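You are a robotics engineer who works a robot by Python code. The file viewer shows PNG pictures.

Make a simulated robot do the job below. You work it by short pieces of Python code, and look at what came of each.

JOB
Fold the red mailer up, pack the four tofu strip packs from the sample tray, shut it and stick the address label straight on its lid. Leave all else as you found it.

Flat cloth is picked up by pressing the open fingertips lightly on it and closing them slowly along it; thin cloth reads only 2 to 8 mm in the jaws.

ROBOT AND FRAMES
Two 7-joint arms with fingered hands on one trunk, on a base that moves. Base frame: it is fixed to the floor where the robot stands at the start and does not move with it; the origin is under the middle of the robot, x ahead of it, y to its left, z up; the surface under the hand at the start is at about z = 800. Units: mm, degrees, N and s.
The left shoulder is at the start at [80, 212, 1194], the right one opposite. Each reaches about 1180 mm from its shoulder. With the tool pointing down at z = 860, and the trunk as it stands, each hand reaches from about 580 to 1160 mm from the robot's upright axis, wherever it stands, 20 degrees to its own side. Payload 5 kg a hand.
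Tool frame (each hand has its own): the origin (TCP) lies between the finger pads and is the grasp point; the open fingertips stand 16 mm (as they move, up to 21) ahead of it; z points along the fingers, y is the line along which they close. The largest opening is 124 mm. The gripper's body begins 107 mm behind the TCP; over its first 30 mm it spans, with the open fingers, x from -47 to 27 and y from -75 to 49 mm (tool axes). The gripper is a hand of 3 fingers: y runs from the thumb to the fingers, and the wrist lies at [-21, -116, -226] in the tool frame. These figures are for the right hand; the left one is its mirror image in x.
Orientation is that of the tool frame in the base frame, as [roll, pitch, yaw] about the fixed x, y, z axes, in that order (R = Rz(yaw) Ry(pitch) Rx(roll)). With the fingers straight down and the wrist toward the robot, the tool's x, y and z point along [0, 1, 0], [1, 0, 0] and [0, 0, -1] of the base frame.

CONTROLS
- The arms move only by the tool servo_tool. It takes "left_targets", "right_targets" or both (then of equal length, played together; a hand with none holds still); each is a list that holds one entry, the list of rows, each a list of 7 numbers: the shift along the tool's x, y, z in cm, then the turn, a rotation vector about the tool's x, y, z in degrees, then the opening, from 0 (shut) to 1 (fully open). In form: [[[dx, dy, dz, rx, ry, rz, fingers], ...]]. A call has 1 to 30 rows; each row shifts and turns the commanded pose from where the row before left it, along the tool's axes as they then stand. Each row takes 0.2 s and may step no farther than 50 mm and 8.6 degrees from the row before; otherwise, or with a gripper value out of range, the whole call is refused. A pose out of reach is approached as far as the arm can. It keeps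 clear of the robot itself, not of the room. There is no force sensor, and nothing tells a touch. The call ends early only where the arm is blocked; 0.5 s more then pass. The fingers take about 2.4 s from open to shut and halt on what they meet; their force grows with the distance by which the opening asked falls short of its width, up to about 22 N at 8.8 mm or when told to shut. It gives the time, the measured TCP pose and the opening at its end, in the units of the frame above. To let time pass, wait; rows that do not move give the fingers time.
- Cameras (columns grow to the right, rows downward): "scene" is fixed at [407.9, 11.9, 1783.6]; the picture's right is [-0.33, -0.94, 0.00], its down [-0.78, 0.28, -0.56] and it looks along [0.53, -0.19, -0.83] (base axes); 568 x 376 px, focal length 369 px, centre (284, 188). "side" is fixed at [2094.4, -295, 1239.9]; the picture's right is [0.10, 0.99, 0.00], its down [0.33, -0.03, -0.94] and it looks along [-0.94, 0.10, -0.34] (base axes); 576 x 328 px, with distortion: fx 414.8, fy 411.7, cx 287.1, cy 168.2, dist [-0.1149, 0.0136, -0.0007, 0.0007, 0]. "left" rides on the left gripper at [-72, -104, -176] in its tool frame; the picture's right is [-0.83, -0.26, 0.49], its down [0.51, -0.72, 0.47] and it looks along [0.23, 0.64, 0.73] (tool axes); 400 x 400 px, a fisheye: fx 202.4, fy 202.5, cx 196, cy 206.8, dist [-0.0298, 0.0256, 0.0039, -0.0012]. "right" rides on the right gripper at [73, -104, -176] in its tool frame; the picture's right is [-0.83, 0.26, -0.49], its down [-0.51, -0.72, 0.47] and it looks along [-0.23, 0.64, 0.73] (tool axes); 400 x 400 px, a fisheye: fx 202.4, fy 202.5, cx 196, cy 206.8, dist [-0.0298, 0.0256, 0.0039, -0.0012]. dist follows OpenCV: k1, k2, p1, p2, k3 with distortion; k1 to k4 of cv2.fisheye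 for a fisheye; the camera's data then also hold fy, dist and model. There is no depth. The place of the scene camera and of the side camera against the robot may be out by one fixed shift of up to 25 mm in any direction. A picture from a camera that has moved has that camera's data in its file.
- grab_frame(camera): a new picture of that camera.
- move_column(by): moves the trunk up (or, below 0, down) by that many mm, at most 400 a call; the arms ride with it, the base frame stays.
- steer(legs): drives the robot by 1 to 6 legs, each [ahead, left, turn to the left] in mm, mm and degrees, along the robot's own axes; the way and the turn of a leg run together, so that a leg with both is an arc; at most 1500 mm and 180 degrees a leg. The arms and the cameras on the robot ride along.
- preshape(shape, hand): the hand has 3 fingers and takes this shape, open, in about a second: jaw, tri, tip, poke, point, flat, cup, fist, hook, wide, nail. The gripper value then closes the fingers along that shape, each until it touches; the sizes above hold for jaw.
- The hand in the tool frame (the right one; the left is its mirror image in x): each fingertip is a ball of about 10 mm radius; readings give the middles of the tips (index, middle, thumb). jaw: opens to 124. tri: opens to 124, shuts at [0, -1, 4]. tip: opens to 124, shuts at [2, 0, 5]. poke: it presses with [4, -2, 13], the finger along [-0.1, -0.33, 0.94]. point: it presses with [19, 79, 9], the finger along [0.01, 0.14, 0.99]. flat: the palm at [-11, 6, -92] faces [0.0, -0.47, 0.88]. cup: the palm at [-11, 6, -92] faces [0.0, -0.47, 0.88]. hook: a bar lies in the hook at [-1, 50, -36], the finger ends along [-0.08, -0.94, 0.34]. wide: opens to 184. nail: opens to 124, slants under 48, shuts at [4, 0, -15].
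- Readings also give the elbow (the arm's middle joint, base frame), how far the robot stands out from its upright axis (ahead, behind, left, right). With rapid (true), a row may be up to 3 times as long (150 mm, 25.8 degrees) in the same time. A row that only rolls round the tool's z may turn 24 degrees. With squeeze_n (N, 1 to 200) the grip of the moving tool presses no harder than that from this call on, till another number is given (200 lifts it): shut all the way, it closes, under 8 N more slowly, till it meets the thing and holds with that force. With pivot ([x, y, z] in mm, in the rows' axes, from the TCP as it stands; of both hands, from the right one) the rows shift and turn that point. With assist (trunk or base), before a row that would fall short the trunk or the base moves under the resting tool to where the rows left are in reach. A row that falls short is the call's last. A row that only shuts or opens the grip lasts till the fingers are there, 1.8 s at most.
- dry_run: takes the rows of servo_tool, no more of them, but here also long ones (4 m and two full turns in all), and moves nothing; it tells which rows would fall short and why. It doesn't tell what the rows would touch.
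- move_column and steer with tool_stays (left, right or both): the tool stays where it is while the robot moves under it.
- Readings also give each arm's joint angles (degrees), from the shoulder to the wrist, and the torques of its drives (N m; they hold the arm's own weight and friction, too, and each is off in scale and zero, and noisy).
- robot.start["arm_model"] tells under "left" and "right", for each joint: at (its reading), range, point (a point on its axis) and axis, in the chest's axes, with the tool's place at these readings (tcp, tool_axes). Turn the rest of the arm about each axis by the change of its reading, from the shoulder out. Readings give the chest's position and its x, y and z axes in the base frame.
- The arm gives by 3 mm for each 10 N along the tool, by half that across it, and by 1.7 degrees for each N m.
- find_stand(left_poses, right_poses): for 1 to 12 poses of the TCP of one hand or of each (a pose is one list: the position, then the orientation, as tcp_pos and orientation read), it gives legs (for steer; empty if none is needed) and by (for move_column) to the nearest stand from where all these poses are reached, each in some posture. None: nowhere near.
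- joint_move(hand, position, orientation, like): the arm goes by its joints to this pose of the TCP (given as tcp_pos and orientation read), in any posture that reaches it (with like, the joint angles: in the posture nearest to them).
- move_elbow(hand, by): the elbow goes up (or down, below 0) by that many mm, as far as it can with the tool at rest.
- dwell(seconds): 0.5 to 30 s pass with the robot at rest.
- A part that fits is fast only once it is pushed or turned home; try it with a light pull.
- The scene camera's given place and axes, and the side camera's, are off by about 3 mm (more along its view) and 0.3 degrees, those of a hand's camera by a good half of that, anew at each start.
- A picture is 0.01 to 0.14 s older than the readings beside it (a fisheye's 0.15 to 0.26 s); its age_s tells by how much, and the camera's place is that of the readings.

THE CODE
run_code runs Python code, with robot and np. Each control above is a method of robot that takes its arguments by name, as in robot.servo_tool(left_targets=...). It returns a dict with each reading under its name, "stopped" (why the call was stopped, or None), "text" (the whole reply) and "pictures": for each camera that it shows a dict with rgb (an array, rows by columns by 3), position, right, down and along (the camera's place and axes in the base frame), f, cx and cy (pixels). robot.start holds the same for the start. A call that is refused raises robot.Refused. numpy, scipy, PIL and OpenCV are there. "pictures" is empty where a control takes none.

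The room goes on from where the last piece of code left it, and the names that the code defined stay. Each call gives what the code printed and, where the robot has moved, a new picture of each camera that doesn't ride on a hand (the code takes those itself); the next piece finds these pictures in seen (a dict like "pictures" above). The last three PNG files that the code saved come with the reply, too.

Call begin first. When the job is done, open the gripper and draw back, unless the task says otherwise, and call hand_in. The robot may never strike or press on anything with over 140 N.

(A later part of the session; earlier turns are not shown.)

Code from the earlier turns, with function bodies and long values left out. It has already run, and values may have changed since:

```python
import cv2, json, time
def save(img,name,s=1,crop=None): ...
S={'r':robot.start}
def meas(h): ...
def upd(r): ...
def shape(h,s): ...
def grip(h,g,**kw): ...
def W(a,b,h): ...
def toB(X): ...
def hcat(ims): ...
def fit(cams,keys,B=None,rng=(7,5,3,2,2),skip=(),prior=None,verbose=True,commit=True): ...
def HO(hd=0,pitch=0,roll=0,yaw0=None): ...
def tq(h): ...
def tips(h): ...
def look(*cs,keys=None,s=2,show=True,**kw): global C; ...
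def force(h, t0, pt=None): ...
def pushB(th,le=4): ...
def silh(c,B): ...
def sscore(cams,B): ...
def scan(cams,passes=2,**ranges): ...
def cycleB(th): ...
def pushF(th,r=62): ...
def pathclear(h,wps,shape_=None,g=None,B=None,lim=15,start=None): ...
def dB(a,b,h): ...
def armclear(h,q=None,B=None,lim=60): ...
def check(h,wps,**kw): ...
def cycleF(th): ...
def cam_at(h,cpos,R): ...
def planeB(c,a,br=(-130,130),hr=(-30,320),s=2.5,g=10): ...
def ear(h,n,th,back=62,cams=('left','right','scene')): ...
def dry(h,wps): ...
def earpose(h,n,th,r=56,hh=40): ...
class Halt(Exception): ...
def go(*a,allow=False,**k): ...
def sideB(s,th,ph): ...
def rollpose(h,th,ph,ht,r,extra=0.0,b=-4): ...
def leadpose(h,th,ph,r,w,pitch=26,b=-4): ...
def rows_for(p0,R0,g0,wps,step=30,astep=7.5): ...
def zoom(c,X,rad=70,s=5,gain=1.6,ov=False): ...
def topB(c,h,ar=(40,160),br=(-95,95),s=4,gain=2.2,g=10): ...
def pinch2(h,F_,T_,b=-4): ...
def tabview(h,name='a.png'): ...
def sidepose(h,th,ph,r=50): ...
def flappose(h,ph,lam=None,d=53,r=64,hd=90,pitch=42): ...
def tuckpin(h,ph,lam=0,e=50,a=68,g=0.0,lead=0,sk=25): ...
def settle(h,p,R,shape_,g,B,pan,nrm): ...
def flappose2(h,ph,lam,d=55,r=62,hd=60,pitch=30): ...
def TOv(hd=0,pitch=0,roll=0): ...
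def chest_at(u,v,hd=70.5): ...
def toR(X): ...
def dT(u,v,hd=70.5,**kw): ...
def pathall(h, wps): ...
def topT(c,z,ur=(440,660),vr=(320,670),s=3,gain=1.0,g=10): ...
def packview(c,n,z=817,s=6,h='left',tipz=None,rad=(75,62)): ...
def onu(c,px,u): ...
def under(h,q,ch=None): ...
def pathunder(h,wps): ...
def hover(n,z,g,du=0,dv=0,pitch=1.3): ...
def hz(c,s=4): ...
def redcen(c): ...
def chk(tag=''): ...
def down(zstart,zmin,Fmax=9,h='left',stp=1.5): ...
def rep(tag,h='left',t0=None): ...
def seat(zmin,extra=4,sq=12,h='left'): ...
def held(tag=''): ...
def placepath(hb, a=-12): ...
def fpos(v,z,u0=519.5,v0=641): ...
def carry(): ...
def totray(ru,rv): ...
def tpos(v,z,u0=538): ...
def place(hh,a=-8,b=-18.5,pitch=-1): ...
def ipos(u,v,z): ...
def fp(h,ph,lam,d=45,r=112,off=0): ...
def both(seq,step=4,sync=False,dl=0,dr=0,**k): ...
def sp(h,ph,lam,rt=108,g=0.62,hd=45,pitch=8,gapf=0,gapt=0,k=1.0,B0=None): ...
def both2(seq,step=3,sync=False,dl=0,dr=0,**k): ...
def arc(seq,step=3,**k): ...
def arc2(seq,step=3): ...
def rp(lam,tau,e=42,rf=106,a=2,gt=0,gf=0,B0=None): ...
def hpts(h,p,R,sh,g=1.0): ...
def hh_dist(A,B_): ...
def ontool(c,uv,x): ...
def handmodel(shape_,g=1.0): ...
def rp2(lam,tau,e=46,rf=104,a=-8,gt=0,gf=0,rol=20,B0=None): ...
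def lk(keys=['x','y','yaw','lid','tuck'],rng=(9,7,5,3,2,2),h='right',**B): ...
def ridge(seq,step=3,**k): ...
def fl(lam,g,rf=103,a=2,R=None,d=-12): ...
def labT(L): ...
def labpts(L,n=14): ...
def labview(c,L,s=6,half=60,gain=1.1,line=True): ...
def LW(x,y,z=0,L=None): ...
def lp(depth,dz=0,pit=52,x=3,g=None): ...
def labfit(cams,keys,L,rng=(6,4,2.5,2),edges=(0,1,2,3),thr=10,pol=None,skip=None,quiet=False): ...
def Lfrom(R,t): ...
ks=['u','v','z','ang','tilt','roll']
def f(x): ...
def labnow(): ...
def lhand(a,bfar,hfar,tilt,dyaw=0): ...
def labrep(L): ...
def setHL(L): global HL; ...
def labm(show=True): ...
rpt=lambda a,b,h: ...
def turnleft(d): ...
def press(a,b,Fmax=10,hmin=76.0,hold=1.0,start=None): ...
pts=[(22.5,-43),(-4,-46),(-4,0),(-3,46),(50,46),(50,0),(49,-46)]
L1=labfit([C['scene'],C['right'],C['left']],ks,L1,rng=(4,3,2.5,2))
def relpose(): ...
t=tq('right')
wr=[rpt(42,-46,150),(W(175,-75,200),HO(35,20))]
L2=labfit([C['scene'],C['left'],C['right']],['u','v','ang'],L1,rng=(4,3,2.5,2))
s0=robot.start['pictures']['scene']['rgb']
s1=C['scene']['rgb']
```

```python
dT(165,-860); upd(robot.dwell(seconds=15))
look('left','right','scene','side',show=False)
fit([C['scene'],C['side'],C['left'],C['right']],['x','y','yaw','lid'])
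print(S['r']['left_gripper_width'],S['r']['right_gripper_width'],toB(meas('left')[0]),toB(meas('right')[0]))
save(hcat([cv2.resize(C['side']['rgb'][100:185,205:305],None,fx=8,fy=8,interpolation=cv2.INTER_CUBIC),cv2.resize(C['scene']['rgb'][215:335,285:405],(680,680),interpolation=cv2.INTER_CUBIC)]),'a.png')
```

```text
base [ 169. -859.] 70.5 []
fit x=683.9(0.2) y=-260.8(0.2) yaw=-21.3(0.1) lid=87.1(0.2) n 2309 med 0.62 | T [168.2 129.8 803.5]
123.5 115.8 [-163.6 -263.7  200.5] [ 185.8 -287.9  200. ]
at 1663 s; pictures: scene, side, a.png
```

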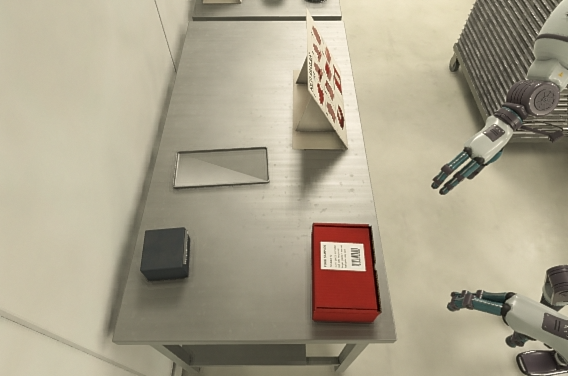

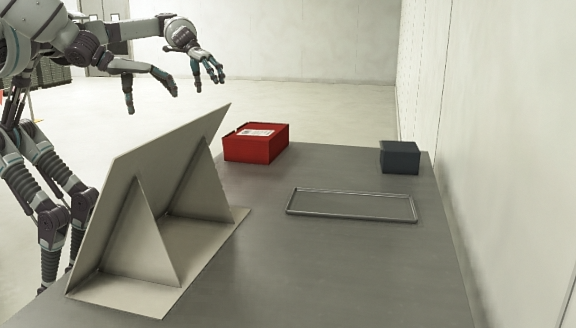

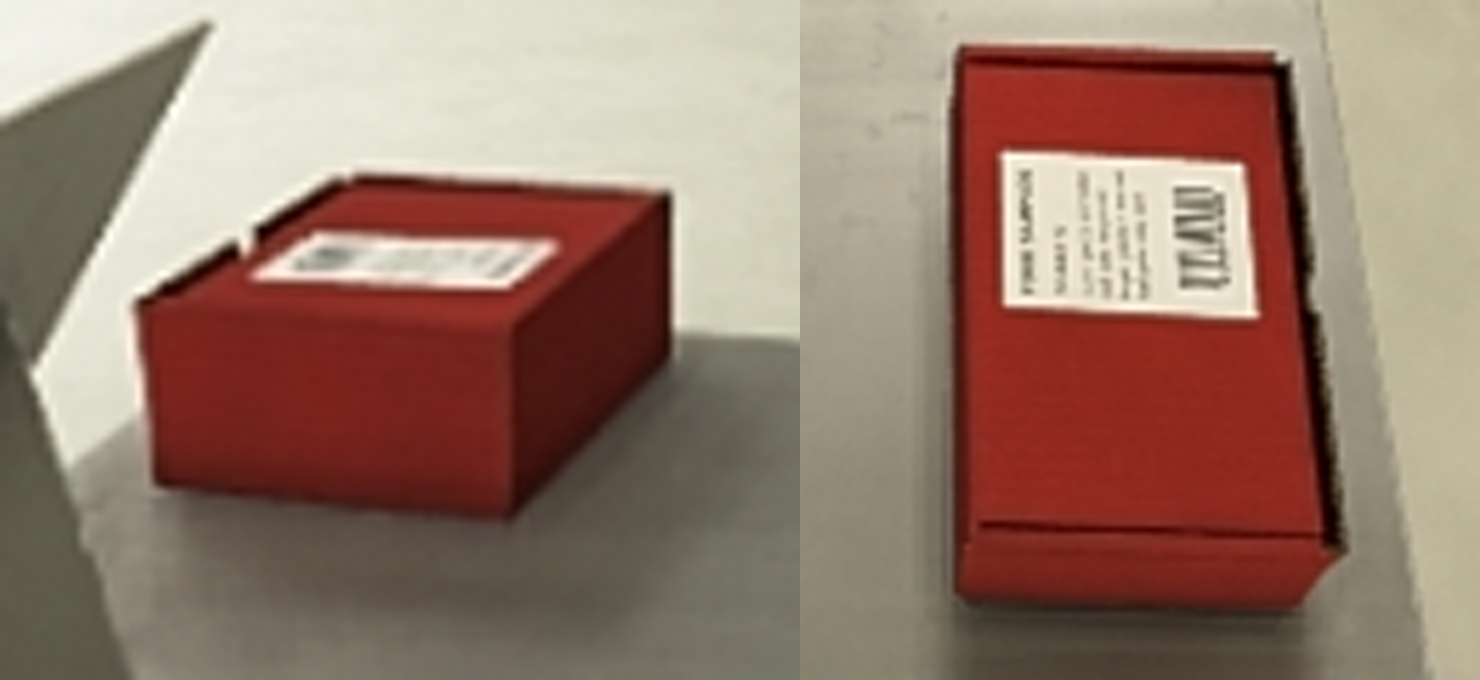

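```python
cs=['scene','side','left','right']
La=labfit([C[n] for n in cs],['u','v','z','ang','tilt'],L2,rng=(3,2.5,2)); labrep(La)
s_a=labfit([C['side']],['z','tilt'],L2,rng=(3,2,2)); A={n:C[n]['rgb'].astype(float) for n in ('side','scene')}
upd(robot.dwell(seconds=30)); look(*cs,show=False)
Lc=labfit([C[n] for n in cs],['u','v','z','ang','tilt'],L2,rng=(3,2.5,2)); labrep(Lc)
s_b=labfit([C['side']],['z','tilt'],L2,rng=(3,2,2))
d=np.abs(C['side']['rgb']-A['side'])[100:185,205:305]; print('side diff mean/max',d.mean(),d.max())
save(hcat([labview(C['side'],L2,9,42),labview(C['left'],L2,7,54)]),'a.png')
```

```text
lab u=192.0(0.2) v=128.6(0.2) z=881.0(0.2) ang=-2.5(0.3) tilt=2.0(0.2) n [56, 54, 56, 44] med 0.17
corners [[-13.6, 56.9, 79.4], [62.6, 56.0, 79.6], [61.2, -57.9, 75.6], [-15.0, -57.0, 75.4]] far-edge ang -0.7 long-axis ang -0.7
lab z=880.2(0.2) tilt=1.5(0.3) n [54] med 0.16
lab u=192.0(0.2) v=128.6(0.2) z=881.0(0.2) ang=-2.4(0.3) tilt=2.0(0.2) n [56, 54, 56, 44] med 0.17
corners [[-13.6, 56.9, 79.4], [62.6, 56.0, 79.6], [61.2, -57.9, 75.6], [-15.0, -57.0, 75.4]] far-edge ang -0.7 long-axis ang -0.7
lab z=880.2(0.2) tilt=1.5(0.3) n [54] med 0.16
side diff mean/max 0.8473725490196078 5.0
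at 1696 s; pictures: scene, side, a.png
```

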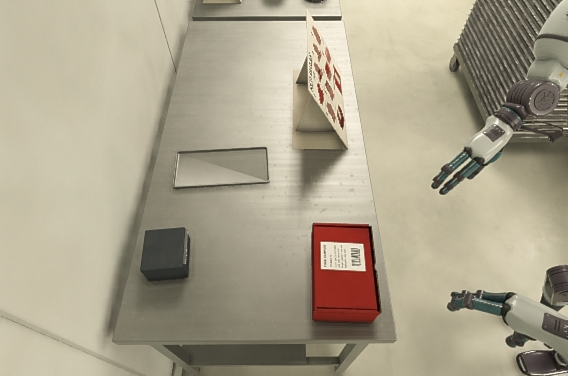

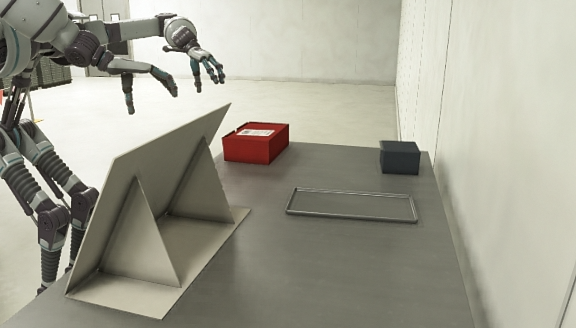

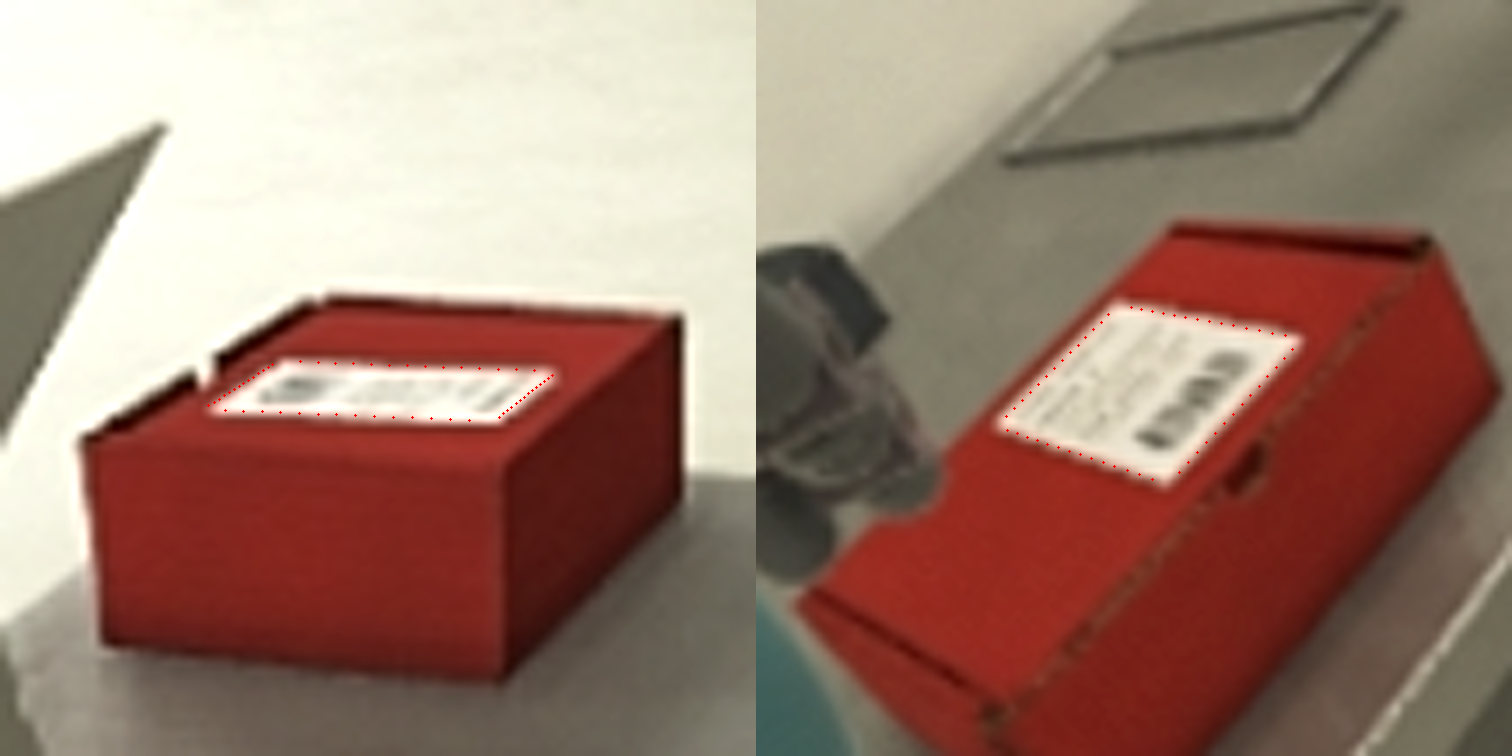

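Request:
hand_in()

```text
Handed in.
```

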